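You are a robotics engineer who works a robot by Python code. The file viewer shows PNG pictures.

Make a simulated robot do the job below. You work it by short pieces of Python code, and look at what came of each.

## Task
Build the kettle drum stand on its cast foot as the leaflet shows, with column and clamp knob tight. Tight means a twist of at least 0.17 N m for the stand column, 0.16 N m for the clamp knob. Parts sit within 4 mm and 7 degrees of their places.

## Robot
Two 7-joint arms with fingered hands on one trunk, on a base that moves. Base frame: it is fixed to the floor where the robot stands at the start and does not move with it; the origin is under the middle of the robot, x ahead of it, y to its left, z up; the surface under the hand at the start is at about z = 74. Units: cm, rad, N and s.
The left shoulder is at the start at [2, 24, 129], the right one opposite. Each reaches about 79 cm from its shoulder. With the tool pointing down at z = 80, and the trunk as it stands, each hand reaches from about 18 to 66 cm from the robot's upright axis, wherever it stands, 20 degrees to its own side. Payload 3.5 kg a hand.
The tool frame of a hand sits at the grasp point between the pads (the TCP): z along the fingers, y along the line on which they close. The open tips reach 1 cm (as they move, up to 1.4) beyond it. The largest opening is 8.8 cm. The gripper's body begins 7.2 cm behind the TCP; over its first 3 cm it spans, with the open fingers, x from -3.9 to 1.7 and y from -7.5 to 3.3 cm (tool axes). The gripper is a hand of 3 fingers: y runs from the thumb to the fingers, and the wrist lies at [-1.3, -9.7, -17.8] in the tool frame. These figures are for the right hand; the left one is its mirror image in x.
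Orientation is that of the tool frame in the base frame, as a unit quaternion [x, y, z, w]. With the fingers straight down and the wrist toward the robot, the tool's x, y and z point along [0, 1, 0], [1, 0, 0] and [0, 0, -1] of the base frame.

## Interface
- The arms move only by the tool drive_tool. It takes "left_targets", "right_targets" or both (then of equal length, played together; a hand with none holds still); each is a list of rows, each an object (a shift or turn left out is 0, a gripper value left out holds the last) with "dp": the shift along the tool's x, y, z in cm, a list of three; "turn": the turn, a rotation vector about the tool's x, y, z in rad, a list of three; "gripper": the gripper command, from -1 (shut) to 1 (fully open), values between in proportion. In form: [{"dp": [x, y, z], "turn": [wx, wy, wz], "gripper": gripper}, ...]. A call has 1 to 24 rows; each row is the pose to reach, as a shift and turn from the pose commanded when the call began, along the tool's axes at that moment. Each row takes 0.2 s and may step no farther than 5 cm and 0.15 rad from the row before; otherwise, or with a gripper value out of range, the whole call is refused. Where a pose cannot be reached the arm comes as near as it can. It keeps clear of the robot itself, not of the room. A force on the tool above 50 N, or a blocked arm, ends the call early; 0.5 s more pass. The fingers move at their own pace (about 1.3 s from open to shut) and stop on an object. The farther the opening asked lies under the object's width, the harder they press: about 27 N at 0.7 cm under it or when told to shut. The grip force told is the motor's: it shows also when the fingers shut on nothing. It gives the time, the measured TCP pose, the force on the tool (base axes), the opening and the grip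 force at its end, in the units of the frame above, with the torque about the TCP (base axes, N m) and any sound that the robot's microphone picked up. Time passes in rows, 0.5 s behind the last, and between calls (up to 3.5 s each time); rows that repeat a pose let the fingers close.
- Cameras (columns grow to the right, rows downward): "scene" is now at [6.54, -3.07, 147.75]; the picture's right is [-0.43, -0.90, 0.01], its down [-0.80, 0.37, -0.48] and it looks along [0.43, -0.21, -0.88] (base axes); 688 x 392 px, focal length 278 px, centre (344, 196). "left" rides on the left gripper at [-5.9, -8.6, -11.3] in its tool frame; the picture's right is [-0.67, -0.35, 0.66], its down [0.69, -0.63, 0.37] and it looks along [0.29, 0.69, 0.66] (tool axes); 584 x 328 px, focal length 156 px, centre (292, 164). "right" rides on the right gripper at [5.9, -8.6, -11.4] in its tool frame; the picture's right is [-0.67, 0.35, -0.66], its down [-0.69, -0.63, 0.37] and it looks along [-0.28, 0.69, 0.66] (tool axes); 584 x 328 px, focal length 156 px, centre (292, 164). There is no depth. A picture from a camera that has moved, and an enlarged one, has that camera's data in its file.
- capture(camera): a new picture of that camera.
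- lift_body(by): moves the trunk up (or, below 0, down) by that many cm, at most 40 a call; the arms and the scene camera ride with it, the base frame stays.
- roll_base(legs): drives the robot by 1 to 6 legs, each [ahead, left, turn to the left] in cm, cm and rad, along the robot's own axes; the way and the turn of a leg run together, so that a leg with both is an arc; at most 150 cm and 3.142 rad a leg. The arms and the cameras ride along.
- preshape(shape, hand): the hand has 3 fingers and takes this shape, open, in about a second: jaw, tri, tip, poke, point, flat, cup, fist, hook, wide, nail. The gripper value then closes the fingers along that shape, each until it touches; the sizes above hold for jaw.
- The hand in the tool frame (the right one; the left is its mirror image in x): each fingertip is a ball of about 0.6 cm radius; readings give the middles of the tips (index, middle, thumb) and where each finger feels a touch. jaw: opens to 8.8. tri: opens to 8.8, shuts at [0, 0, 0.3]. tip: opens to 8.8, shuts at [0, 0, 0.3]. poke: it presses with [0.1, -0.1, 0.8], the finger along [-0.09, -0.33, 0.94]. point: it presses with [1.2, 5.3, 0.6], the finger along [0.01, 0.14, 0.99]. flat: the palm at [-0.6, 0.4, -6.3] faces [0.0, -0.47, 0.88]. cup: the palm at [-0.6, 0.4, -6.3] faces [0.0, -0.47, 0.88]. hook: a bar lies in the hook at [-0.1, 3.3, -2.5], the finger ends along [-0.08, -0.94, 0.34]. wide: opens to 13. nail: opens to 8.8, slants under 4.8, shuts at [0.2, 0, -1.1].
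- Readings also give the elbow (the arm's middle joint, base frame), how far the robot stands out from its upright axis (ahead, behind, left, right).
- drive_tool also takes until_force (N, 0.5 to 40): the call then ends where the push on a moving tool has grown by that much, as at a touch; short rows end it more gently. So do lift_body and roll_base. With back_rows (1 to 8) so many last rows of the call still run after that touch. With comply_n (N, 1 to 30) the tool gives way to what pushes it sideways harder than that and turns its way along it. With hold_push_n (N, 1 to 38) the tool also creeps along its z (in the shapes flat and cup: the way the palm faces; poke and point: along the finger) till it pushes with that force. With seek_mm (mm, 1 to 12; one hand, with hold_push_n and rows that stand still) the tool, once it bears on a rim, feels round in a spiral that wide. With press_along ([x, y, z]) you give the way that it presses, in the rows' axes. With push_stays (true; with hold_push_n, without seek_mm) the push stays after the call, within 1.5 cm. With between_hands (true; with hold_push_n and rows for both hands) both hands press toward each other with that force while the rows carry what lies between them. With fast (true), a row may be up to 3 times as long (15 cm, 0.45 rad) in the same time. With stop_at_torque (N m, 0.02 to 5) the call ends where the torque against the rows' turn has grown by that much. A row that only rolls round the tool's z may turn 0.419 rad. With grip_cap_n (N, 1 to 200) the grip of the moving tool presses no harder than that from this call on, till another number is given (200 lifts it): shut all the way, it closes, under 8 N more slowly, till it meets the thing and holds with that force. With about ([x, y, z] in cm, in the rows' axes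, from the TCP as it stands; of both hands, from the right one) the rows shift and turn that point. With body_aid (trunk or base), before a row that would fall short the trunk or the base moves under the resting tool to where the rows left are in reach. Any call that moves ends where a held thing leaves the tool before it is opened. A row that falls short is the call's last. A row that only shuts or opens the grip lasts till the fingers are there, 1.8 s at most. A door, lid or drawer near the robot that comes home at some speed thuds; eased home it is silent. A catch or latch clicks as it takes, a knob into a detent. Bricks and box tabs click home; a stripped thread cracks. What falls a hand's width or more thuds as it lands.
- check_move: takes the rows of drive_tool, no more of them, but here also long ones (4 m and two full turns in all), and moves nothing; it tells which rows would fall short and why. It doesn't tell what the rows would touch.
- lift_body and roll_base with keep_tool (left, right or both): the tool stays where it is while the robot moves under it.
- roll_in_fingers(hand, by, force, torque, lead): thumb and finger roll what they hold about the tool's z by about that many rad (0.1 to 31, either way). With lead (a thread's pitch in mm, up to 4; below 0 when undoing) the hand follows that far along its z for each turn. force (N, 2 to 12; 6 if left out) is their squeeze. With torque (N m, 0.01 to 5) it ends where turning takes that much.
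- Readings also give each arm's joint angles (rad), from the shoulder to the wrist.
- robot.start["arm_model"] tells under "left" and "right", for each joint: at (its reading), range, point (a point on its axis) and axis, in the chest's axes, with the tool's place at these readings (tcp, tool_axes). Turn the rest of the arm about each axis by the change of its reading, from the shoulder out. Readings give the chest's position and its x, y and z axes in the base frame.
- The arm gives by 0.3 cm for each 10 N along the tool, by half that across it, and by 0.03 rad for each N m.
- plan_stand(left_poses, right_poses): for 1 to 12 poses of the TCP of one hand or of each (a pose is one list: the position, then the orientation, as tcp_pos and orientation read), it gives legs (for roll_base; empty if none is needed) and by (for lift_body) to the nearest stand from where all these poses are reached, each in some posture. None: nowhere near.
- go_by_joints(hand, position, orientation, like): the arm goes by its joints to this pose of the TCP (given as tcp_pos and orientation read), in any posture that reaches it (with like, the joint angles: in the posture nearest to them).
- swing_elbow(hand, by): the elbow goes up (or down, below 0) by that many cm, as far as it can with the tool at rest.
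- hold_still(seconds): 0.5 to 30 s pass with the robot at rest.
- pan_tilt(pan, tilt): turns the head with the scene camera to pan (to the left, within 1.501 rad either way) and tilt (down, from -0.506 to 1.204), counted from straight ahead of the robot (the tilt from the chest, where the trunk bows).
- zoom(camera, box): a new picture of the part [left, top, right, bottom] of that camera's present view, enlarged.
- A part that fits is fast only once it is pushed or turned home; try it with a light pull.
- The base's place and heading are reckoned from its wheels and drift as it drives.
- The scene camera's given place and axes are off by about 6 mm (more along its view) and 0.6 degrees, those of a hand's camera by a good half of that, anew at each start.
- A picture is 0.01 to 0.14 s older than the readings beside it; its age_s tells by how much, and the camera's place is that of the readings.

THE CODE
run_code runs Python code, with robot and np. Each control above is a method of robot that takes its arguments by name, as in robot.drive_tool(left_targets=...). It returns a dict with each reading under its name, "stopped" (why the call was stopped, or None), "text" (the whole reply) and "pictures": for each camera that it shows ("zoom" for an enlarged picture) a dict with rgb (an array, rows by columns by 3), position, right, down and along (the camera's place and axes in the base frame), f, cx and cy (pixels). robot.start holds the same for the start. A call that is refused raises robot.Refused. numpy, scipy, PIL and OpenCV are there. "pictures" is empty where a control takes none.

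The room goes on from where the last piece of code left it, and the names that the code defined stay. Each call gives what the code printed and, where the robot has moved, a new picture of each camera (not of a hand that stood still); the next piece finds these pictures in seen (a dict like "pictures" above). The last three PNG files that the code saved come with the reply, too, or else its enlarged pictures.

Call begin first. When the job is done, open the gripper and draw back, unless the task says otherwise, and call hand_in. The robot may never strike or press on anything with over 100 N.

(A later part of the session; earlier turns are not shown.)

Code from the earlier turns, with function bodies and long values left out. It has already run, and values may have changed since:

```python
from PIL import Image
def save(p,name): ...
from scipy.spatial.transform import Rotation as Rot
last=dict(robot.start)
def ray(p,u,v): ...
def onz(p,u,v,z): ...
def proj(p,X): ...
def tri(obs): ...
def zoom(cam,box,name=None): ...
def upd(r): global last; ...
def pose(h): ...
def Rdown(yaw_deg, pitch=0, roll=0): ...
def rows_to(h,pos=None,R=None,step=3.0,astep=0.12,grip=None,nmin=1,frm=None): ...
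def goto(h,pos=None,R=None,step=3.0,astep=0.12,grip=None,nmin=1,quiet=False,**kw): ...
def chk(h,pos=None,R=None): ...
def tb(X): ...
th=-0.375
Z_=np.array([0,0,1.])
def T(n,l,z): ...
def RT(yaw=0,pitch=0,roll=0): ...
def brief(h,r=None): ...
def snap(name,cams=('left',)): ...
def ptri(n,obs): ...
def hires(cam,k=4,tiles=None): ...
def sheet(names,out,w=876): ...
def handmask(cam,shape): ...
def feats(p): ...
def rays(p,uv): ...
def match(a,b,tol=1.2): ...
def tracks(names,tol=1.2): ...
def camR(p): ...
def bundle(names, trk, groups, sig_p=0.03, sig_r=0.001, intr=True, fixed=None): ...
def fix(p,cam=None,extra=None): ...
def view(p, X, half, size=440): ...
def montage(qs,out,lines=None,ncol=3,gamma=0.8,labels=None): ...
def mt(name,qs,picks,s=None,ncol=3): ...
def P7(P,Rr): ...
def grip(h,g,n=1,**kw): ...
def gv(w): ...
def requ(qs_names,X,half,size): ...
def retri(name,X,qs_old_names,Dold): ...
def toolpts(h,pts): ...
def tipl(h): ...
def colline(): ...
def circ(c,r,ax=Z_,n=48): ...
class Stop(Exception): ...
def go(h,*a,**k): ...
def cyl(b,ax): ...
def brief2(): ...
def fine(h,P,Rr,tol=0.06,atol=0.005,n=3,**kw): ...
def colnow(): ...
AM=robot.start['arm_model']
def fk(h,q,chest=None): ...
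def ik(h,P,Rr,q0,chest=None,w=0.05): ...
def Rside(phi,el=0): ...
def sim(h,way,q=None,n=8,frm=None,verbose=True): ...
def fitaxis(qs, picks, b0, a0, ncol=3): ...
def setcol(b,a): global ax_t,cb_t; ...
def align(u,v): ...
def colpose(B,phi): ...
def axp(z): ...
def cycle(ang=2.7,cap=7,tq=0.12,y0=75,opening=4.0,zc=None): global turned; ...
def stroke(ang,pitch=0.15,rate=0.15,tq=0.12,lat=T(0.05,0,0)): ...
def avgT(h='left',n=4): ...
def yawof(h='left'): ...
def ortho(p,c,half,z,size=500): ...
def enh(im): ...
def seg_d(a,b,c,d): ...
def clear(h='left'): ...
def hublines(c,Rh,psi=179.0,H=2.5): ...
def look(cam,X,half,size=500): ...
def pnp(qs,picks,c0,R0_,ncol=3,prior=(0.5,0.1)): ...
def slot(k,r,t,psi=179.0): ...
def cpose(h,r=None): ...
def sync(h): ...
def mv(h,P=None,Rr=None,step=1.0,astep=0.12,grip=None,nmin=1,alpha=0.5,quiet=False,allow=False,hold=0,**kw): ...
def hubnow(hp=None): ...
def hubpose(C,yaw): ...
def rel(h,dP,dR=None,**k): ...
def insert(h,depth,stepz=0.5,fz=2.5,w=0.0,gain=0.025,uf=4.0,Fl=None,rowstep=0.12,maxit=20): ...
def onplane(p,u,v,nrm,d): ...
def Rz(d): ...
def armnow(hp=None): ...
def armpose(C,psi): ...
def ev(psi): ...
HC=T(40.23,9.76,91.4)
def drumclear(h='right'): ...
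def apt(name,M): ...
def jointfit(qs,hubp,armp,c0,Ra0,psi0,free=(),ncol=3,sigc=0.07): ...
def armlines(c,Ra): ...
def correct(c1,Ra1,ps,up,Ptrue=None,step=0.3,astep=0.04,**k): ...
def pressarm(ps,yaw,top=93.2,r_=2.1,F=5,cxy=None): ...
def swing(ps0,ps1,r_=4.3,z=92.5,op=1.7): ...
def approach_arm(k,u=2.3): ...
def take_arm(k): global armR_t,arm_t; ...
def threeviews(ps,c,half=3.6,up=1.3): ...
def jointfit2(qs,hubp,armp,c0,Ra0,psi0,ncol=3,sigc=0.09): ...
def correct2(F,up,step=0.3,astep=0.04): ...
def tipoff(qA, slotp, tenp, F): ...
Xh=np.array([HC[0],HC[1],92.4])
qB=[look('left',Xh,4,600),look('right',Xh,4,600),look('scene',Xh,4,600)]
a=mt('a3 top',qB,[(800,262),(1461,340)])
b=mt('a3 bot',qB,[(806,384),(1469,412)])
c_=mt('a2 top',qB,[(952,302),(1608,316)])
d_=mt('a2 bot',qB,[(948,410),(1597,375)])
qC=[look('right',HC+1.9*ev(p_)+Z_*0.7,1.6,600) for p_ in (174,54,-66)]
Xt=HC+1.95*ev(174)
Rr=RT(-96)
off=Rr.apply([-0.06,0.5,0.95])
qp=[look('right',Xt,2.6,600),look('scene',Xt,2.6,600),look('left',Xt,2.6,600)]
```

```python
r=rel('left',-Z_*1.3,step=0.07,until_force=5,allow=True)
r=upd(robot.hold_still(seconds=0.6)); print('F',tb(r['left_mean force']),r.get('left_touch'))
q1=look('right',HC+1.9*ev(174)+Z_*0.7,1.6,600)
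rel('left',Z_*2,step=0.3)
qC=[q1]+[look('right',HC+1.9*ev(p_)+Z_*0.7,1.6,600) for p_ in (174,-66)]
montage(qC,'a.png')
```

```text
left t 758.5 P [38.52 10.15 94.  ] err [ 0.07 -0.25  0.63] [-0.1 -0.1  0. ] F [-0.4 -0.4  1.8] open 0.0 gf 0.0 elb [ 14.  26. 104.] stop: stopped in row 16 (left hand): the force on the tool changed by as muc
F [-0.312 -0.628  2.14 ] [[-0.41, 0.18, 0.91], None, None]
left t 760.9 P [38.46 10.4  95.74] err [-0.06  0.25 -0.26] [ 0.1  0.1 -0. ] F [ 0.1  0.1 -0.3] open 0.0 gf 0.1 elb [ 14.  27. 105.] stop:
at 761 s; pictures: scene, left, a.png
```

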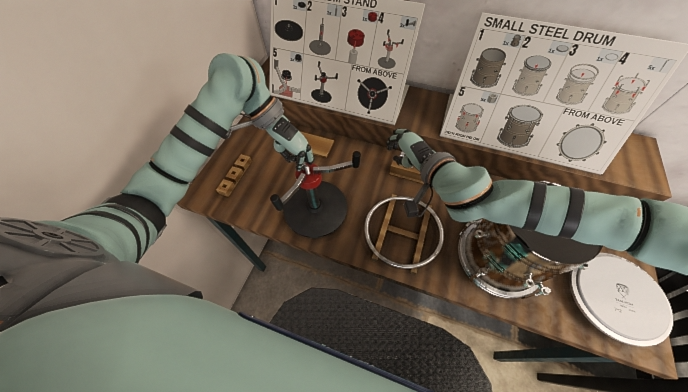

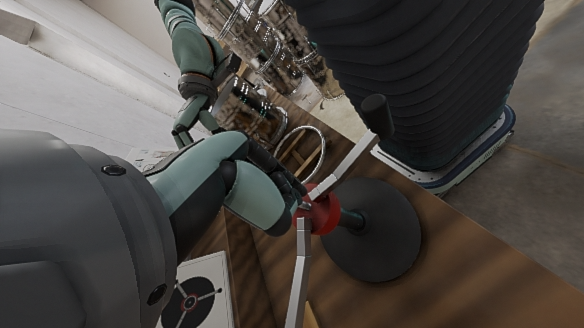

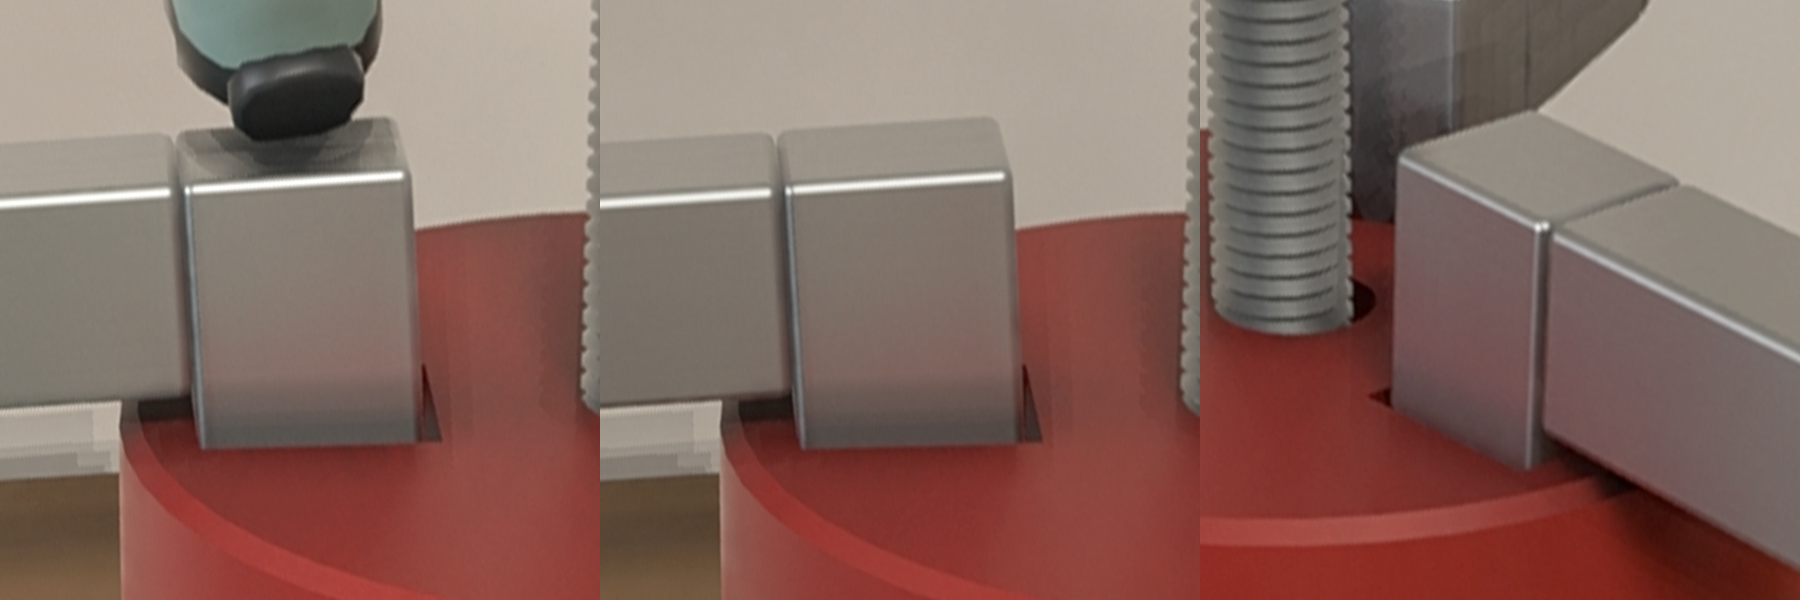

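```python
rel('left',Z_*10,step=1.0)
upd(robot.preshape(shape='tri',hand='left')); sync('left')
print(last['text'])
KN=T(62.4,-47.5,75.5)
for h,yaws in (('left',[(-90,0),(-110,0),(-70,0),(-45,0)]),('right',[(90,0),(70,0),(45,0)])):
    for yw,pt in yaws:
        ps=[list(KN+Z_*dz)+list(RT(yw,pt).as_quat()) for dz in (0,12)]
        r=robot.plan_stand(**{h+'_poses':ps})
        print(h,yw,pt,r['text'][:250] if isinstance(r,dict) else r)
```

```text
left t 763.6 P [ 38.54  10.38 106.01] err [0.03 0.24 0.01] [ 0.  -0.1 -0.1] F [-0.1  0.4  0.4] open 0.0 gf 0.1 elb [ 17.  31. 111.] stop: 
t: 764.5
left_tcp_pos: [39.77, -4.42, 105.83]
left_orientation: [0.971, -0.239, -0.002, 0.001]
left_contact_force: [0.1, 0.2, 0.3]
left_torque: [0.01, -0.01, 0.0]
left_opening: 7.92
left_gripper_force: 0.0
left_shape: tri
left_fingertips: [[-0.59, 4.4, 0.39], [0.68, 4.59, 0.41], [-0.02, -4.73, 0.25]]
left_joint angles: [0.506, 0.888, -0.119, 1.892, 2.428, -2.173, -0.169]
left_elbow: [27.45, 22.08, 110.97]
right_tcp_pos: [41.63, -25.13, 97.12]
right_orientation: [0.524, 0.796, 0.253, 0.167]
right_contact_force: [-0.8, -1.0, -0.1]
right_torque: [0.0, 0.02, 0.0]
right_opening: 1.48
right_gripper_force: 0.1
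right_shape: jaw
right_fingertips: [[0.53, 1.33, 0.31], [-0.93, 1.27, 0.24], [0.06, -1.27, 0.2]]
right_joint angles: [1.112, 0.602, -1.503, 1.778, -0.115, -0.754, 1.833]
right_elbow: [10.21, -56.09, 115.24]
trunk travel left (down, up): [-33.7, 11.8]
robot x, y, heading: [-5.4, -13.8, -0.371]
stands out: [50.9, 26.4, 53.6, 39.7]
chest position: [-6.86, -13.22, 126.12]
chest axes: [[0.9288, -0.3684, -0.0409], [0.3687, 0.9295, -0.0009], [0.0383, -0.0142, 0.9992]]
head pan, tilt: [0.351, 0.998]
stops so far: 1
left -90 0 legs: [[7.5, -15.0, 0.0], [0.0, 0.0, -0.262]]
by: -30.0
left -110 0 legs: [[7.5, -15.0, 0.0], [0.0, 0.0, -0.524]]
by: -20.0
left -70 0 legs: [[7.5, -22.5, 0.0]]
by: -30.0
left -45 0 legs: [[7.5, -15.0, 0.0], [0.0, 0.0, -0.262]]
by: -20.0
right 90 0 legs: [[7.5, 0.0, 0.0]]
by: -30.0
right 70 0 legs: [[7.5, 0.0, 0.0]]
by: -20.0
right 45 0 legs: []
by: -30.0
at 765 s; pictures: scene, left
```

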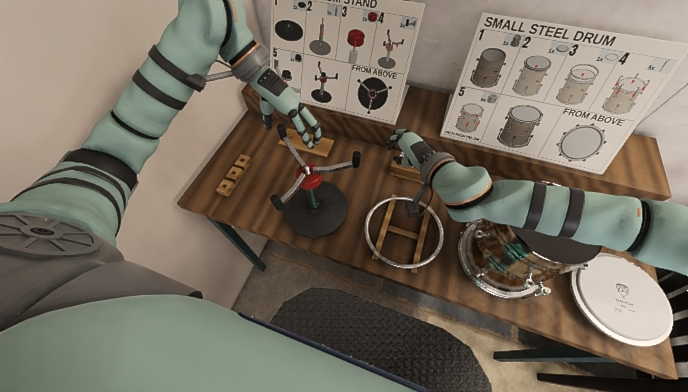

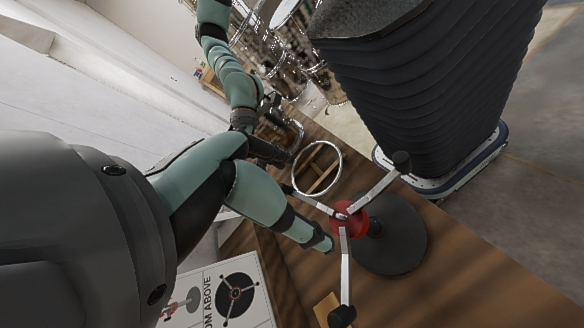

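```python
for h in ('left','right'):
    pts=fk(h,last[h+'_joint angles'])[2]; print(h,[tb(p).round(1).tolist() for p in pts])
    am=robot.start['arm_model'][h]
    print(am.keys() if isinstance(am,dict) else am)
print(robot.start['arm_model']['left'])
print(tb(last['chest position']))
```

```text
left [[2.4, 2.5, 126.1], [3.4, 9.2, 126.2], [6.8, 15.9, 121.3], [17.6, 31.0, 110.7], [26.3, 28.7, 114.1], [40.8, 20.1, 123.7], [40.4, 16.8, 119.3]]
dict_keys(['at', 'range', 'point', 'axis', 'slides', 'tcp', 'tool_axes'])
right [[2.3, -32.1, 126.1], [4.1, -38.5, 127.1], [11.7, -42.2, 123.9], [30.2, -48.3, 115.5], [33.8, -40.2, 111.7], [35.8, -21.7, 106.3], [39.5, -18.0, 104.6]]
dict_keys(['at', 'range', 'point', 'axis', 'slides', 'tcp', 'tool_axes'])
{'at': [0.13334, -0.09233, -0.36198, 2.15915, 0.41137, -2.05931, 0.97005], 'range': [[-1.15192, 2.96706], [-0.40143, 2.56563], [-2.56563, 2.56563], [0.03491, 2.51327], [-2.86234, 2.86234], [-2.86234, 2.86234], [-3.00197, 3.00197]], 'point': [[3.86, 17.37, 0.11], [4.12, 24.11, 0.12], [5.24, 23.25, -8.8], [10.48, 20.12, -29.19], [18.52, 16.79, -25.15], [31.88, 11.53, -12.04], [35.29, 11.53, -16.36]], 'axis': [[0.0003, -0.9555, -0.295], [0.991, -0.0392, 0.1281], [-0.1239, 0.0952, 0.9877], [-0.3986, -0.9163, 0.0383], [-0.6872, 0.2707, -0.6742], [-0.8704, -0.4897, -0.0513], [-0.6209, 0.0001, 0.7839]], 'slides': [False, False, False, False, False, False, False], 'tcp': [41.99, 10.26, -29.59], 'tool_axes': [[-0.0002, 1.0, -0.0003], [0.9997, 0.0002, 0.0241], [0.0241, -0.0002, -0.9997]]}
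[ -1.541 -14.814 126.12 ]
at 765 s; pictures: none, as the robot has not moved
```

```python
sync('right')
way=[(T(42,-14,112),RT(45,-35)),(T(30,-32,122),RT(45,-45)),(T(20,-38,124),RT(45,-45))]
q=sim('right',way,n=4)
print(AM['right']['range'])
```

```text
0.00 [ 1.16  0.7  -1.5   1.93 -0.01 -0.82  1.82] elb [ 30. -50. 118.] wr [ 34. -23. 110.] cam [ 33. -15. 105.]
0.00 [ 1.23  0.79 -1.49  2.08  0.1  -0.89  1.81] elb [ 30. -52. 121.] wr [ 33. -25. 114.] cam [ 31. -16. 109.]
0.00 [ 1.3   0.89 -1.47  2.21  0.21 -0.93  1.81] elb [ 30. -54. 124.] wr [ 32. -26. 117.] cam [ 30. -18. 113.]
0.00 [ 1.37  0.98 -1.45  2.32  0.33 -0.96  1.81] elb [ 29. -56. 127.] wr [ 30. -28. 121.] cam [ 28. -19. 116.]
-- 0.38017737629489085
0.01 [ 0.62  0.8  -0.6   2.48  0.79 -1.16  1.  ] elb [ 20. -57. 110.] wr [ 27. -32. 123.] cam [ 25. -24. 118.]
2.95 [ 0.35  0.23 -0.    2.48  1.39 -1.69  0.43] elb [ 15. -45.  99.] wr [ 27. -38. 124.] cam [ 22. -29. 120.]
4.84 [ 0.25  1.04 -0.    2.48  1.57 -0.85  0.32] elb [ 10. -64. 112.] wr [ 26. -45. 126.] cam [ 19. -33. 122.]
4.51 [-1.    1.76  1.05  2.48  2.83 -0.14 -0.99] elb [  1. -68. 134.] wr [ 22. -49. 130.] cam [ 16. -38. 124.]
-- 10.000000000000004
5.37 [-0.88  1.59  0.96  2.48  2.83 -0.35 -0.92] elb [ -3. -68. 131.] wr [ 21. -52. 130.] cam [ 13. -39. 124.]
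6.04 [-0.87  1.42  0.99  2.48  2.83 -0.56 -0.82] elb [ -7. -68. 128.] wr [ 19. -55. 130.] cam [ 11. -41. 125.]
6.49 [-0.83  1.25  1.04  2.48  2.83 -0.77 -0.68] elb [-10. -67. 124.] wr [ 16. -57. 130.] cam [  8. -42. 125.]
6.66 [-0.74  1.06  1.1   2.48  2.83 -1.02 -0.48] elb [-12. -65. 119.] wr [ 13. -59. 131.] cam [  6. -44. 126.]
-- 0.0
[[-1.15192, 2.96706], [-0.40143, 2.56563], [-2.56563, 2.56563], [0.03491, 2.51327], [-2.86234, 2.86234], [-2.86234, 2.86234], [-3.00197, 3.00197]]
at 765 s; pictures: none, as the robot has not moved
```

```python
mv('right',T(44,-16,112),RT(45,-35),step=1.5); print(drumclear())
upd(robot.pan_tilt(pan=-1.0,tilt=0.9)); p1=robot.capture(camera='scene')['pictures']['scene']
upd(robot.pan_tilt(pan=-1.5,tilt=1.0)); p2=robot.capture(camera='scene')['pictures']['scene']
Image.fromarray(np.hstack([p1['rgb'],p2['rgb']])).save('a.png')
p1['cam']='scene';p2['cam']='scene'
```

```text
right t 767.5 P [ 43.94 -16.03 111.9 ] err [-0.06 -0.03 -0.1 ] [ 0.1 -0.2 -0.1] F [ 0.7  0.3 -0.6] open 1.48 gf 0.1 elb [ 28. -58. 128.] stop: 
25.9
at 771 s; pictures: scene, right, left, a.png
```

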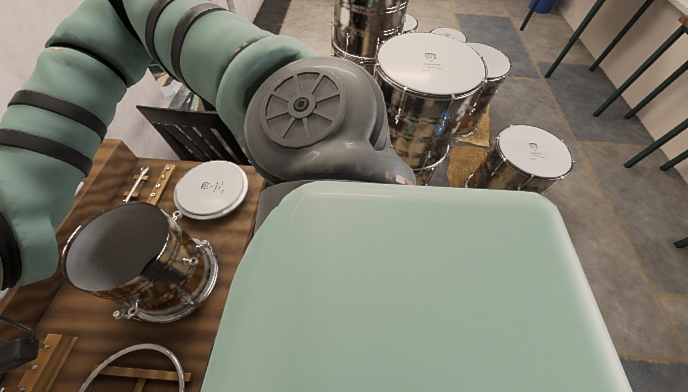

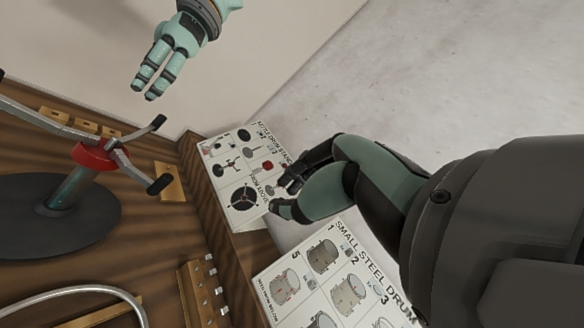

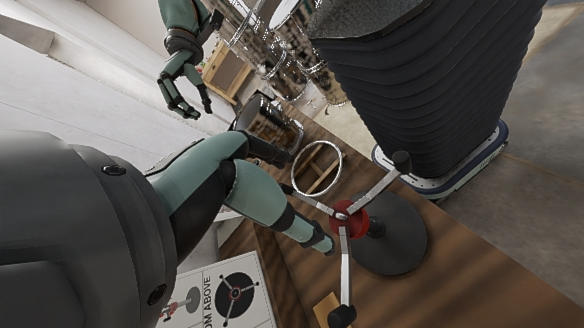

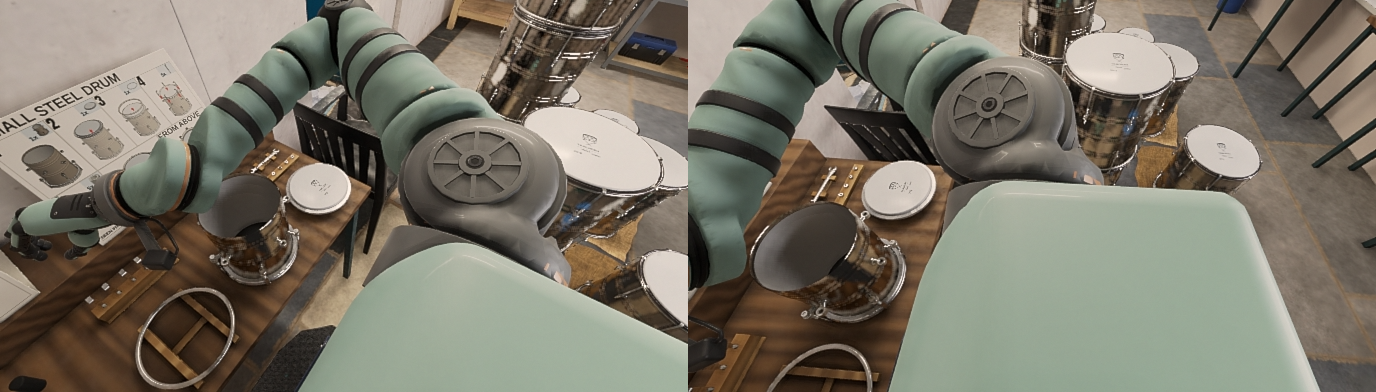

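```python
f1=fix(p1); f2=fix(p2)
def oz(p,u,v,z):
    o,d=ray(p,u,v); return tb(o+d*(z-o[2])/d[2]).round(0)
print('big drum foot',oz(f2,420,187,0),'top near',[oz(f2,430,97,z) for z in (70,90,100)])
print('small drum',oz(f2,520,180,40),oz(f2,520,180,60))
print('chair leg',oz(f1,367,251,0),'back top',[oz(f1,378,143,z) for z in (80,90)],[oz(f1,295,104,z) for z in (80,90)])
print('bench leg',oz(f1,346,277,0),'corner',oz(f1,371,191,74))
upd(robot.pan_tilt(pan=0.0,tilt=1.0))
way=[(T(46,0,108),RT(-95)),(T(54,-16,104),RT(-95))]
q=sim('left',way,n=3)
```

```text
big drum foot [ -45. -126.    0.] top near [array([ -30., -123.,   70.]), array([-21., -96.,  90.]), array([-17., -82., 100.])]
small drum [ -80. -106.   40.] [-64. -90.  60.]
chair leg [ 30. -91.   0.] back top [array([ 34., -90.,  80.]), array([ 29., -80.,  90.])] [array([ 71., -92.,  80.]), array([ 61., -81.,  90.])]
bench leg [ 32. -72.   0.] corner [ 27. -75.  74.]
0.00 [ 0.63  0.81 -0.2   1.82  2.36 -2.17 -0.12] elb [ 21.  28. 111.] wr [ 43.  17. 124.] cam [ 36.  16. 118.]
0.00 [ 0.74  0.72 -0.27  1.74  2.3  -2.16 -0.09] elb [ 24.  26. 111.] wr [ 46.  13. 125.] cam [ 38.  13. 119.]
0.00 [ 0.84  0.63 -0.31  1.64  2.23 -2.15 -0.07] elb [ 27.  23. 112.] wr [ 48.  10. 126.] cam [ 41.   9. 119.]
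-- 1.1808458139275224
0.00 [ 0.92  0.48 -0.36  1.49  2.08 -2.11 -0.12] elb [ 29.  18. 112.] wr [ 51.   4. 124.] cam [ 44.   4. 118.]
0.00 [ 1.01  0.32 -0.38  1.28  1.93 -2.03 -0.22] elb [ 31.  13. 113.] wr [ 53.  -1. 123.] cam [ 46.  -2. 117.]
0.00 [ 1.14  0.18 -0.4   0.99  1.79 -1.89 -0.38] elb [ 32.   7. 115.] wr [ 56.  -6. 122.] cam [ 49.  -7. 115.]
-- 0.0
at 773 s; pictures: scene
```

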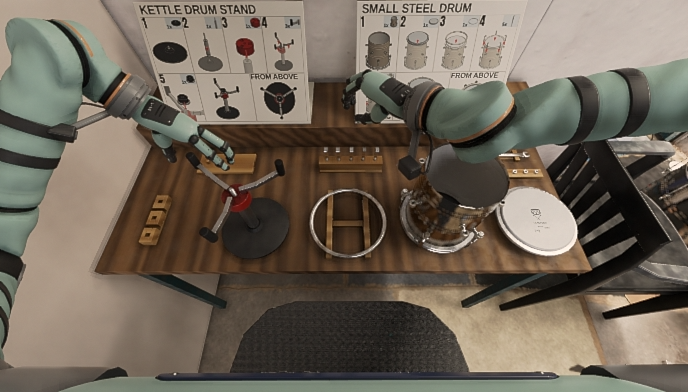

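```python
for Pp,Rp in [(T(52,-36,132),RT(10,-55)),(T(50,-36,135),RT(10,-70)),(T(50,-36,130),RT(20,-45))]:
    print(tb(Rp.apply([0,0,1])))
    q=sim('right',[(Pp,Rp)],n=4)
    print(robot.check_move(right_targets=rows_to('right',Pp,Rp,step=20,astep=0.5))['text'][:200])
```

```text
[ 0.807  0.142 -0.574]
0.00 [ 1.39  1.21 -1.39  2.35  0.31 -0.92  1.85] elb [ 25. -60. 130.] wr [ 31. -33. 124.] cam [ 31. -24. 120.]
0.00 [ 1.42  1.35 -1.33  2.38  0.36 -0.98  1.91] elb [ 22. -63. 132.] wr [ 31. -36. 128.] cam [ 33. -27. 124.]
0.00 [ 1.46  1.47 -1.27  2.37  0.41 -1.03  1.95] elb [ 19. -64. 134.] wr [ 32. -39. 131.] cam [ 35. -30. 128.]
0.00 [ 1.5   1.55 -1.23  2.31  0.46 -1.08  1.98] elb [ 17. -65. 136.] wr [ 32. -41. 134.] cam [ 37. -33. 131.]
-- 39.93432518103642
every row is in reach
right fingertips at the last pose, as now bent (base frame): [[36.5, -52.1, 132.9], [36.2, -53.5, 132.9], [34.8, -52.3, 130.8]]
[ 0.925  0.163 -0.342]
0.00 [ 1.34  1.22 -1.35  2.39  0.23 -0.95  1.88] elb [ 24. -61. 129.] wr [ 31. -33. 124.] cam [ 31. -25. 120.]
0.00 [ 1.32  1.36 -1.26  2.44  0.18 -1.04  1.99] elb [ 21. -63. 131.] wr [ 30. -36. 127.] cam [ 32. -27. 123.]
0.00 [ 1.31  1.48 -1.17  2.44  0.15 -1.12  2.1 ] elb [ 18. -65. 132.] wr [ 30. -39. 129.] cam [ 33. -30. 127.]
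0.00 [ 1.32  1.56 -1.11  2.4   0.14 -1.21  2.19] elb [ 16. -66. 134.] wr [ 31. -41. 132.] cam [ 36. -33. 131.]
-- 48.85500262355013
every row is in reach
right fingertips at the last pose, as now bent (base frame): [[34.3, -51.3, 136.1], [34.1, -52.7, 136.1], [33.3, -51.6, 133.7]]
[ 0.664  0.242 -0.707]
0.00 [ 1.42  1.23 -1.41  2.35  0.35 -0.83  1.81] elb [ 24. -61. 131.] wr [ 32. -34. 125.] cam [ 31. -25. 120.]
0.00 [ 1.48  1.4  -1.38  2.37  0.42 -0.8   1.81] elb [ 21. -63. 134.] wr [ 32. -37. 128.] cam [ 32. -28. 124.]
0.00 [ 1.54  1.55 -1.36  2.35  0.51 -0.75  1.77] elb [ 17. -65. 136.] wr [ 32. -41. 132.] cam [ 33. -32. 128.]
0.00 [ 1.61  1.67 -1.36  2.29  0.63 -0.7   1.69] elb [ 13. -66. 137.] wr [ 32. -44. 136.] cam [ 35. -35. 132.]
-- 26.69548588633973
every row is in reach
right fingertips at the last pose, as now bent (base frame): [[34.7, -51.2, 130.7], [34.6, -52.6, 130.7], [32.7, -51.7, 129.0]]
at 773 s; pictures: scene
```

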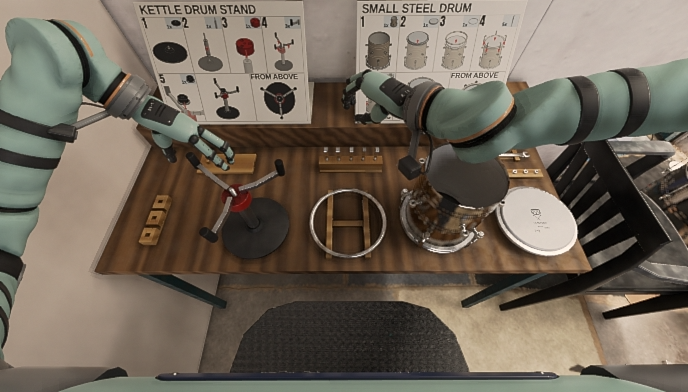

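```python
mv('right',T(52,-40,134),RT(10,-55),step=2.0)
mv('left',T(46,0,108),RT(-95),step=1.5)
mv('left',T(55,-16,102),RT(-95),step=1.5)
qk=[look('left',KN,8,600),look('left',KN,3,600)]
montage(qk,'a.png')
K1=hires('left'); K1=fix(K1)
```

```text
right t 777.2 P [ 52.15 -39.97 134.05] err [0.15 0.03 0.05] [-0.1  0.3  0.2] F [ 0.1  1.1 -0.4] open 1.48 gf 0.0 elb [ 13. -66. 136.] stop: 
left t 779.9 P [ 45.9    0.17 107.84] err [-0.1   0.17 -0.16] [0.1 0.2 0.1] F [ 0.8 -0.7  0.3] open 8.66 gf 0.0 elb [ 26.  23. 112.] stop: 
left t 783.0 P [ 55.13 -16.06 101.78] err [ 0.13 -0.06 -0.22] [0.3 0.1 0.1] F [0.2 0.4 0.5] open 8.66 gf 0.1 elb [ 32.   6. 115.] stop:
at 783 s; pictures: scene, right, left, a.png
```

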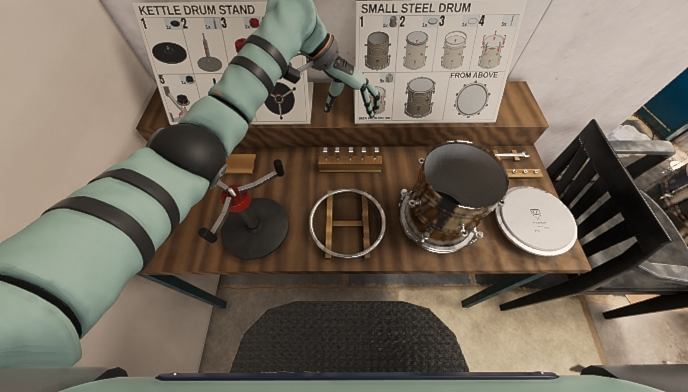

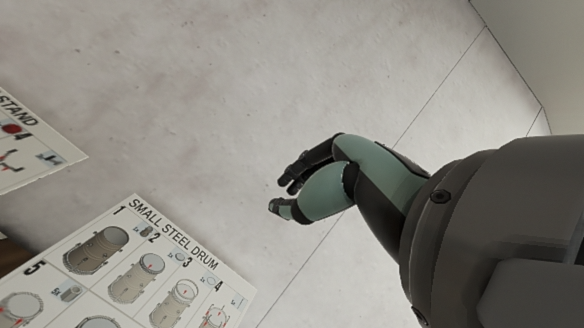

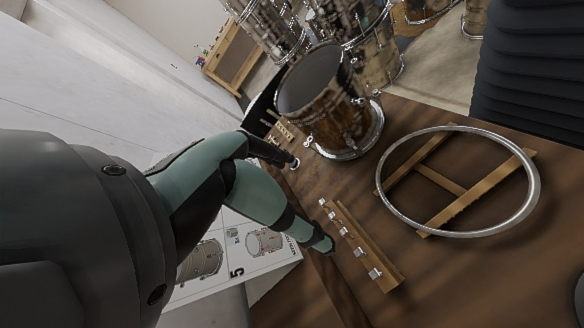

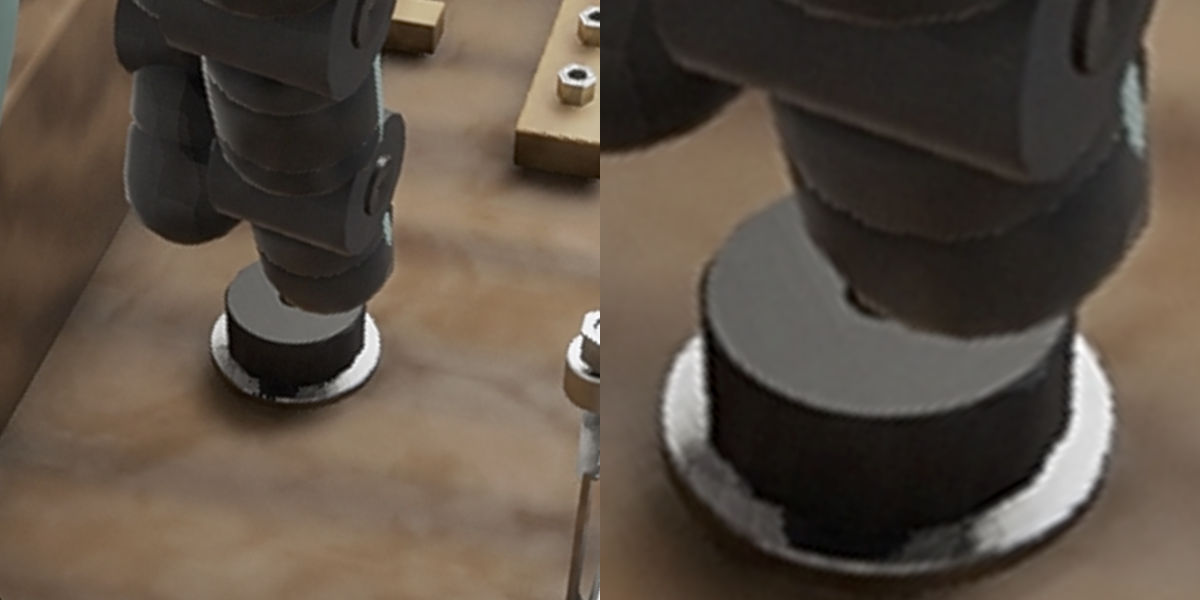

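```python
mv('left',T(50,-22,106),RT(-95),step=1.5)
K2=fix(hires('left'))
qk=[view(K1,T(52,-45,84),18,900),view(K2,T(52,-45,84),18,900)]
montage(qk,'b.png')
qk2=[look('left',KN,3,600)]
montage(qk2,'a.png')
print(tb(K1['position']),tb(K2['position']))
```

```text
left t 784.7 P [ 49.96 -21.96 105.91] err [-0.04  0.04 -0.09] [ 0.  -0.1  0.2] F [ 0.2 -1.  -0.7] open 8.66 gf 0.1 elb [ 32.   7. 115.] stop: 
[ 50.348  -7.242 113.044] [ 45.1   -13.101 117.107]
at 785 s; pictures: scene, left, b.png, a.png
```

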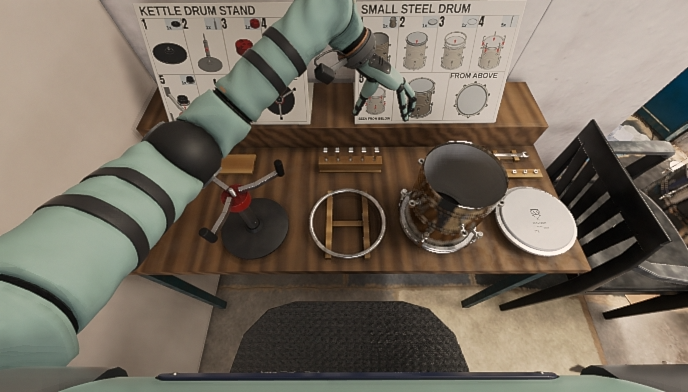

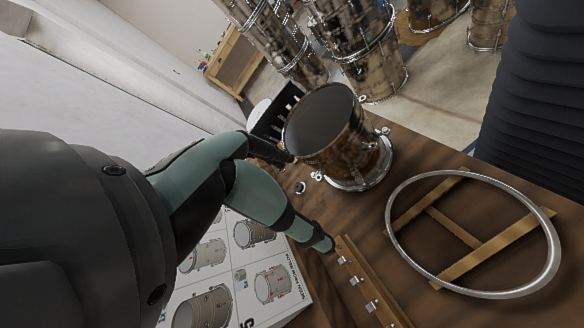

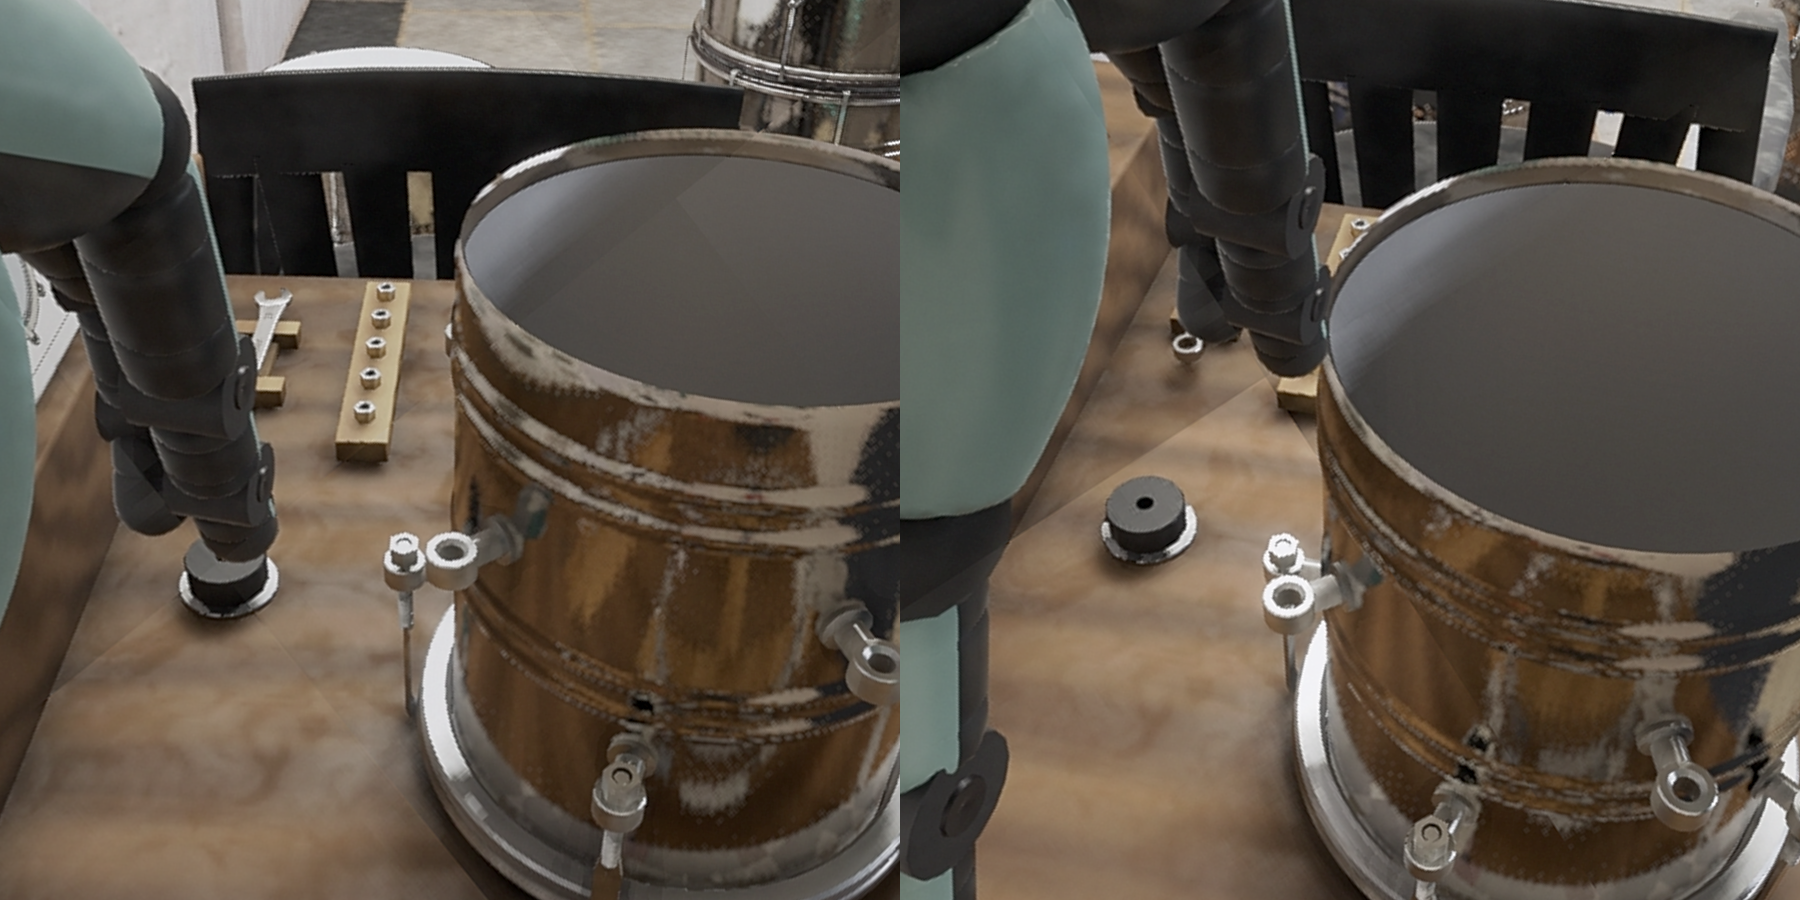

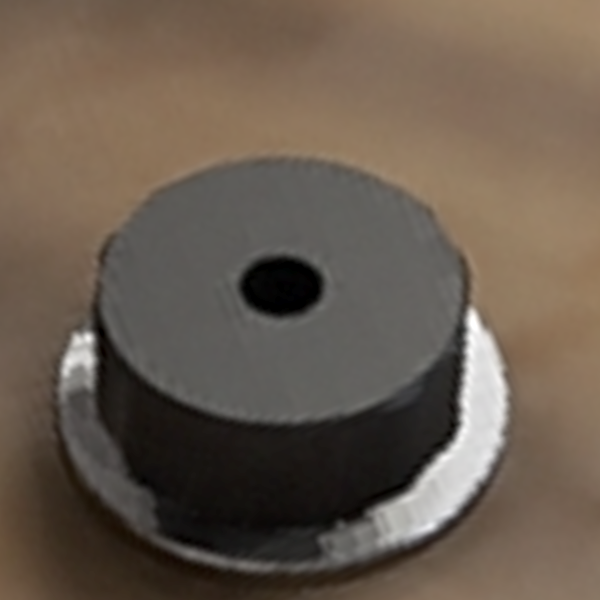

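```python
lug1=mt('lower nut',qk,[(404,543),(1283,544)],ncol=2); lug2=mt('upper eye',qk,[(452,548),(1288,595)],ncol=2)
lug3=mt('lower nut2',qk,[(620,774),(1431,834)],ncol=2); lug4=mt('upper eye2',qk,[(880,661),(1686,788)],ncol=2)
ch_=mt('chair',qk,[(740,92),(1775,33)],ncol=2)
for z in (75.9,76.1,76.3): print(z,tb(onz(qk2[0],281.5,286,z)))
print('shelf foot',tb(onz(qk[0],55,690,74.1)),tb(onz(qk[1],990-900,565,74.1)))
KT=onz(qk2[0],281.5,286,76.1)
def knoblines(c,Rk=None,H=2.0):
    Rk=Rk or Rot.identity(); a=np.linspace(0,2*np.pi,50); cc=lambda r,z: c+Rk.apply(np.c_[r*np.cos(a),r*np.sin(a),z+0*a])
    return [cc(1.85,0),cc(0.41,0),cc(2.3,-H),cc(2.3,-H+0.2)]
montage([qk2[0],view(K1,KN,3,600)],'a.png',lines=knoblines(KT))
```

```text
lower nut [ 53.53 -40.28  83.21] [0.04 0.04]
upper eye [ 51.46 -33.78  88.93] [0.03 0.03]
lower nut2 [ 46.19 -29.87  83.51] [0.03 0.03]
upper eye2 [ 39.56 -30.04  88.6 ] [0.01 0.01]
chair [ 32.73 -93.71  80.45] [0.01 0.01]
75.9 [ 62.483 -47.256  75.9  ]
76.1 [ 62.398 -47.09   76.1  ]
76.3 [ 62.314 -46.924  76.3  ]
shelf foot [ 68.602 -40.414  74.1  ] [ 69.105 -43.463  74.1  ]
at 785 s; pictures: a.png
```

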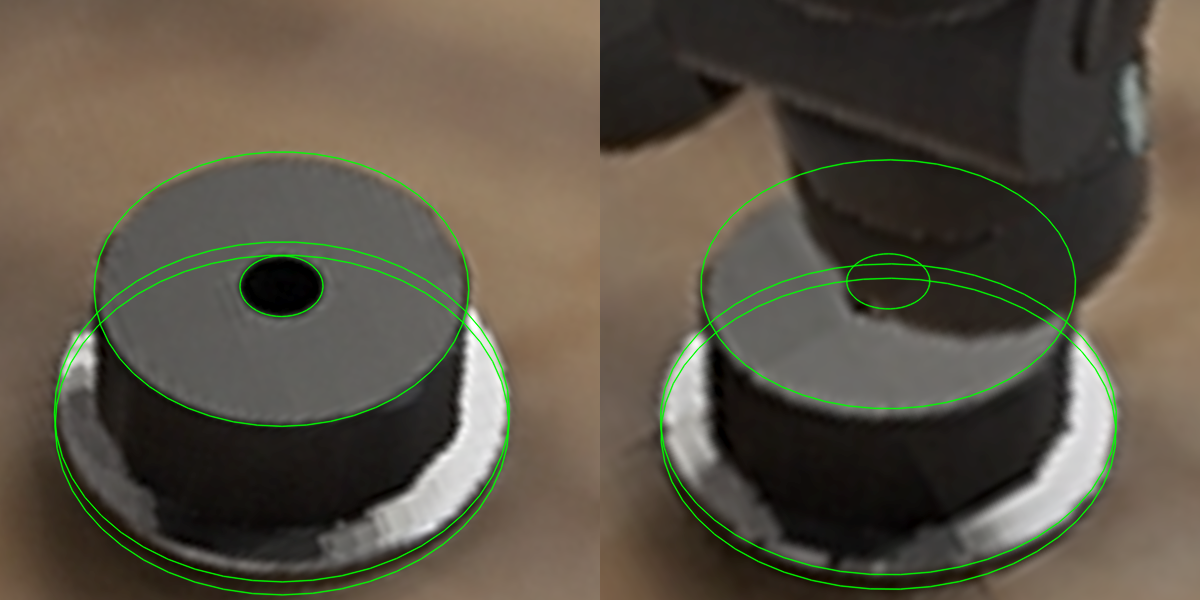

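```python
KT=onz(qk2[0],281.5,286,75.9)
mv('left',T(52,-20,106),RT(-92),step=1.5)
r=upd(robot.roll_base(legs=[[0,-15,0]],keep_tool='left')); sync('left'); sync('right'); brief('left',r); brief('right',r)
print(r['robot x, y, heading'],tb(r['chest position']),r['stands out'])
r=upd(robot.lift_body(by=-12,keep_tool='left')); sync('left'); sync('right'); brief('left',r); brief('right',r)
print(r['robot x, y, heading'],tb(r['chest position']),[tb(a).round(3) for a in r['chest axes']],r['stands out'],r['trunk travel left (down, up)'])
```

```text
left t 785.5 P [ 52.06 -20.16 106.1 ] err [ 0.06 -0.16  0.1 ] [0.  0.2 0. ] F [0.  0.2 0.1] open 8.66 gf 0.1 elb [ 32.   7. 116.] stop: 
left t 789.1 T-pos [ 52.194 -19.541 106.02 ] yaw -91.9 z [-0.002 -0.    -1.   ] F [ 0.6  0.7 -0.4] T [ 0.02  0.02 -0.02] open 8.66 gf 0.0 elb [ 30.   3. 115.] stop: None
right t 789.1 T-pos [ 52.151 -54.678 134.06 ] yaw 10.2 z [ 0.804  0.143 -0.577] F [0.4 0.1 0.1] T [ 0.04 -0.01  0.  ] open 1.48 gf 0.0 elb [ 13. -81. 137.] stop: None
[-10.88, -27.39, -0.382] [ -1.427 -29.793 126.25 ] [59.0, 26.4, 40.9, 58.3]
left t 791.6 T-pos [ 52.206 -19.515 106.17 ] yaw -92.1 z [-0.002 -0.    -1.   ] F [ 0.2  0.1 -1. ] T [-0.01 -0.02 -0.01] open 8.66 gf 0.0 elb [ 35.   6. 109.] stop: None
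right t 791.6 T-pos [ 52.118 -54.594 122.26 ] yaw 10.2 z [ 0.803  0.144 -0.578] F [-0.2  0.5 -0.1] T [0.01 0.   0.01] open 1.48 gf 0.1 elb [ 15. -82. 120.] stop: None
[-10.87, -27.37, -0.382] [  1.845 -29.805 114.08 ] [array([ 0.989, -0.001, -0.151]), array([0.001, 1.   , 0.001]), array([ 0.151, -0.001,  0.989])] [59.1, 26.4, 43.4, 59.2] [-21.7, 23.7]
at 792 s; pictures: scene, right, left
```

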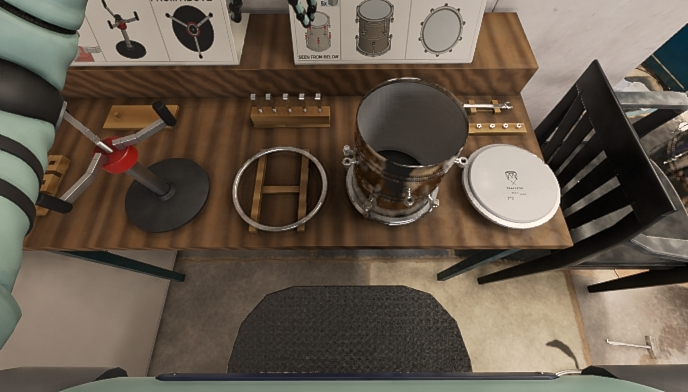

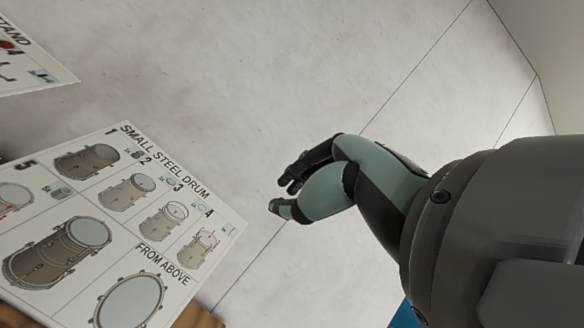

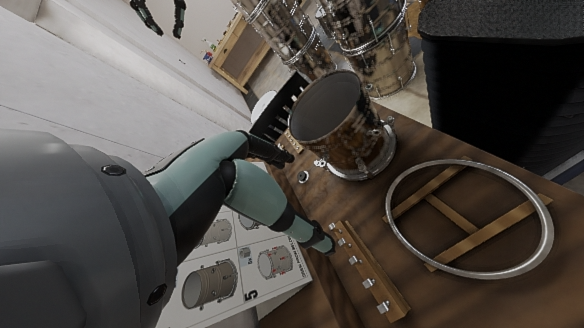

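```python
S1=fix(hires('scene')); K3=fix(hires('left'))
Xw=T(18,-38,80)
qw=[view(S1,Xw,22,800),view(K3,Xw,22,800)]
montage(qw,'a.png',gamma=0.5)
```

```text
at 792 s; pictures: a.png
```

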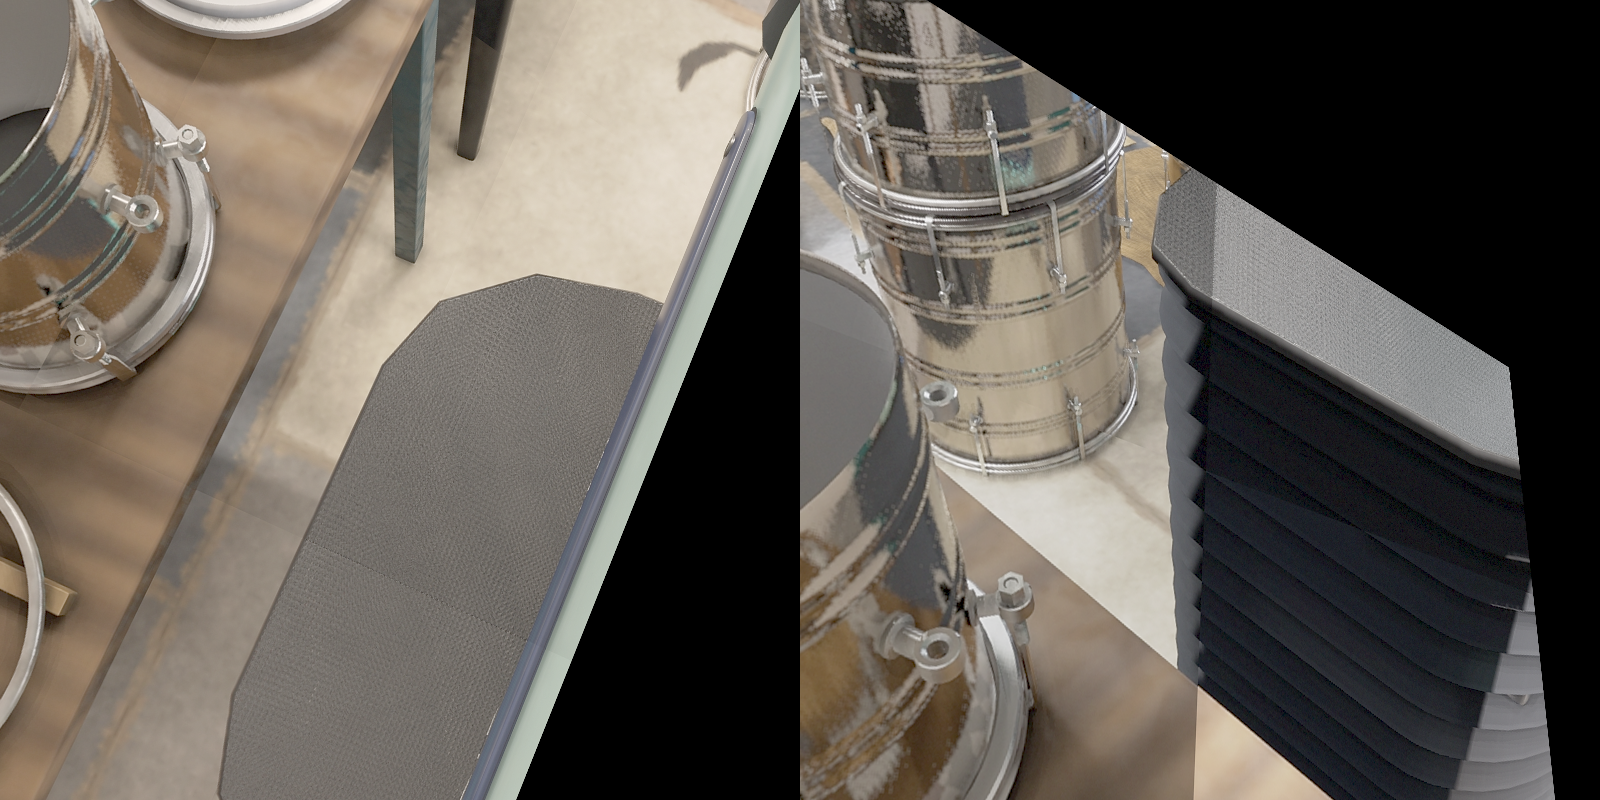

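```python
w1=mt('waist c1',qw,[(384,366),(1210,302)],ncol=2); w2=mt('waist c2',qw,[(440,301),(1153,247)],ncol=2); w3=mt('waist c3',qw,[(536,274),(1161,200)],ncol=2)
w4=mt('waist c0',qw,[(232,694),(1466,447)],ncol=2)
print(tb(np.array([*last['robot x, y, heading'][:2],0])))
def chestat(nb,lb,hd,z):
    tilt=0.151+(114.08-z)*0.0092; fw=1.845+(114.08-z)*0.27
    Rb=Rot.from_euler('z',th+hd); ca=(Rb*Rot.from_euler('y',tilt)).as_matrix()
    return T(nb,lb,z)+Rb.apply([fw,0,0]),ca
rimp=np.vstack([circ(T(42.6,-40.8,z),9.3) for z in (96,92,88)]); 
def armclear(pts):
    s=np.linspace(0,1,20)[:,None]
    seg=np.vstack([pts[3]+s*(pts[5]-pts[3]),pts[1]+s*(pts[3]-pts[1])])
    return np.linalg.norm(seg[:,None]-rimp[None],axis=2).min()
q0=np.array(last['left_joint angles']); PG=T(62.5,-47.25,75.3)
for nb,lb,hd,z in [(0,-30,0,95),(6,-30,0,100),(6,-30,0,95),(0,-30,-0.4,100),(3,-25,-0.4,98),(3,-30,-0.4,104),(3,-35,-0.3,100),(6,-38,0,100),(4,-20,-0.5,96)]:
    ch=chestat(nb,lb,hd,z); q=q0
    for P in np.linspace(T(52,-20,106),PG,5): q,e=ik('left',P,RT(-92),q,chest=ch)
    pts=fk('left',q,ch)[2]; print((nb,lb,hd,z),'e %.2f'%e,q.round(2),'sh',tb(pts[1]).round(0),'elb',tb(pts[3]).round(0),'wr',tb(pts[5]).round(0),'clear %.1f'%armclear(pts))
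```

```text
waist c1 [ 18.49 -37.47  87.5 ] [0.48 0.48]
waist c2 [ 17.55 -41.7   88.11] [0. 0.]
waist c3 [ 13.89 -44.8   87.91] [0.04 0.04]
waist c0 [ 18.88 -21.96  88.32] [0.26 0.26]
[ -0.09  -29.449   0.   ]
(0, -30, 0, 95) e 0.40 [ 1.94 -0.06 -1.03  0.19  2.26 -1.41 -0.67] sh [13. -7. 96.] elb [ 39. -22.  94.] wr [ 64. -37.  93.] clear 5.0
(6, -30, 0, 100) e 0.00 [ 1.54  0.02 -0.73  0.81  1.7  -1.45 -0.33] sh [ 18.  -6. 100.] elb [ 45. -17.  91.] wr [ 64. -38.  93.] clear 8.7
(6, -30, 0, 95) e 0.00 [ 1.63  0.1  -0.74  0.97  1.76 -1.55 -0.15] sh [19. -7. 95.] elb [ 47. -15.  87.] wr [ 64. -38.  93.] clear 9.8
(0, -30, -0.4, 100) e 0.00 [ 1.23  0.54 -0.5   1.23  1.71 -1.59 -0.14] sh [ 20. -13. 100.] elb [ 47. -16.  87.] wr [ 64. -38.  93.] clear 9.8
(3, -25, -0.4, 98) e 0.00 [ 1.34  0.53 -0.65  1.28  1.71 -1.51  0.  ] sh [23. -8. 98.] elb [ 51. -13.  86.] wr [ 64. -38.  93.] clear 11.2
(3, -30, -0.4, 104) e 0.00 [ 1.08  0.44 -0.43  1.28  1.57 -1.59 -0.15] sh [ 22. -12. 104.] elb [ 47. -16.  87.] wr [ 64. -38.  93.] clear 9.6
(3, -35, -0.3, 100) e 0.00 [ 1.18  0.54 -0.52  1.39  1.73 -1.64 -0.08] sh [ 21. -16. 100.] elb [ 48. -15.  85.] wr [ 64. -38.  93.] clear 10.0
(6, -38, 0, 100) e 0.00 [ 1.39  0.26 -0.73  1.15  1.77 -1.55 -0.23] sh [ 18. -14. 100.] elb [ 45. -16.  88.] wr [ 64. -38.  93.] clear 9.0
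(4, -20, -0.5, 96) e 0.00 [ 1.39  0.62 -0.7   1.34  1.71 -1.47  0.13] sh [27. -5. 96.] elb [ 55. -11.  86.] wr [ 64. -38.  93.] clear 12.0
at 792 s; pictures: none, as the robot has not moved
```

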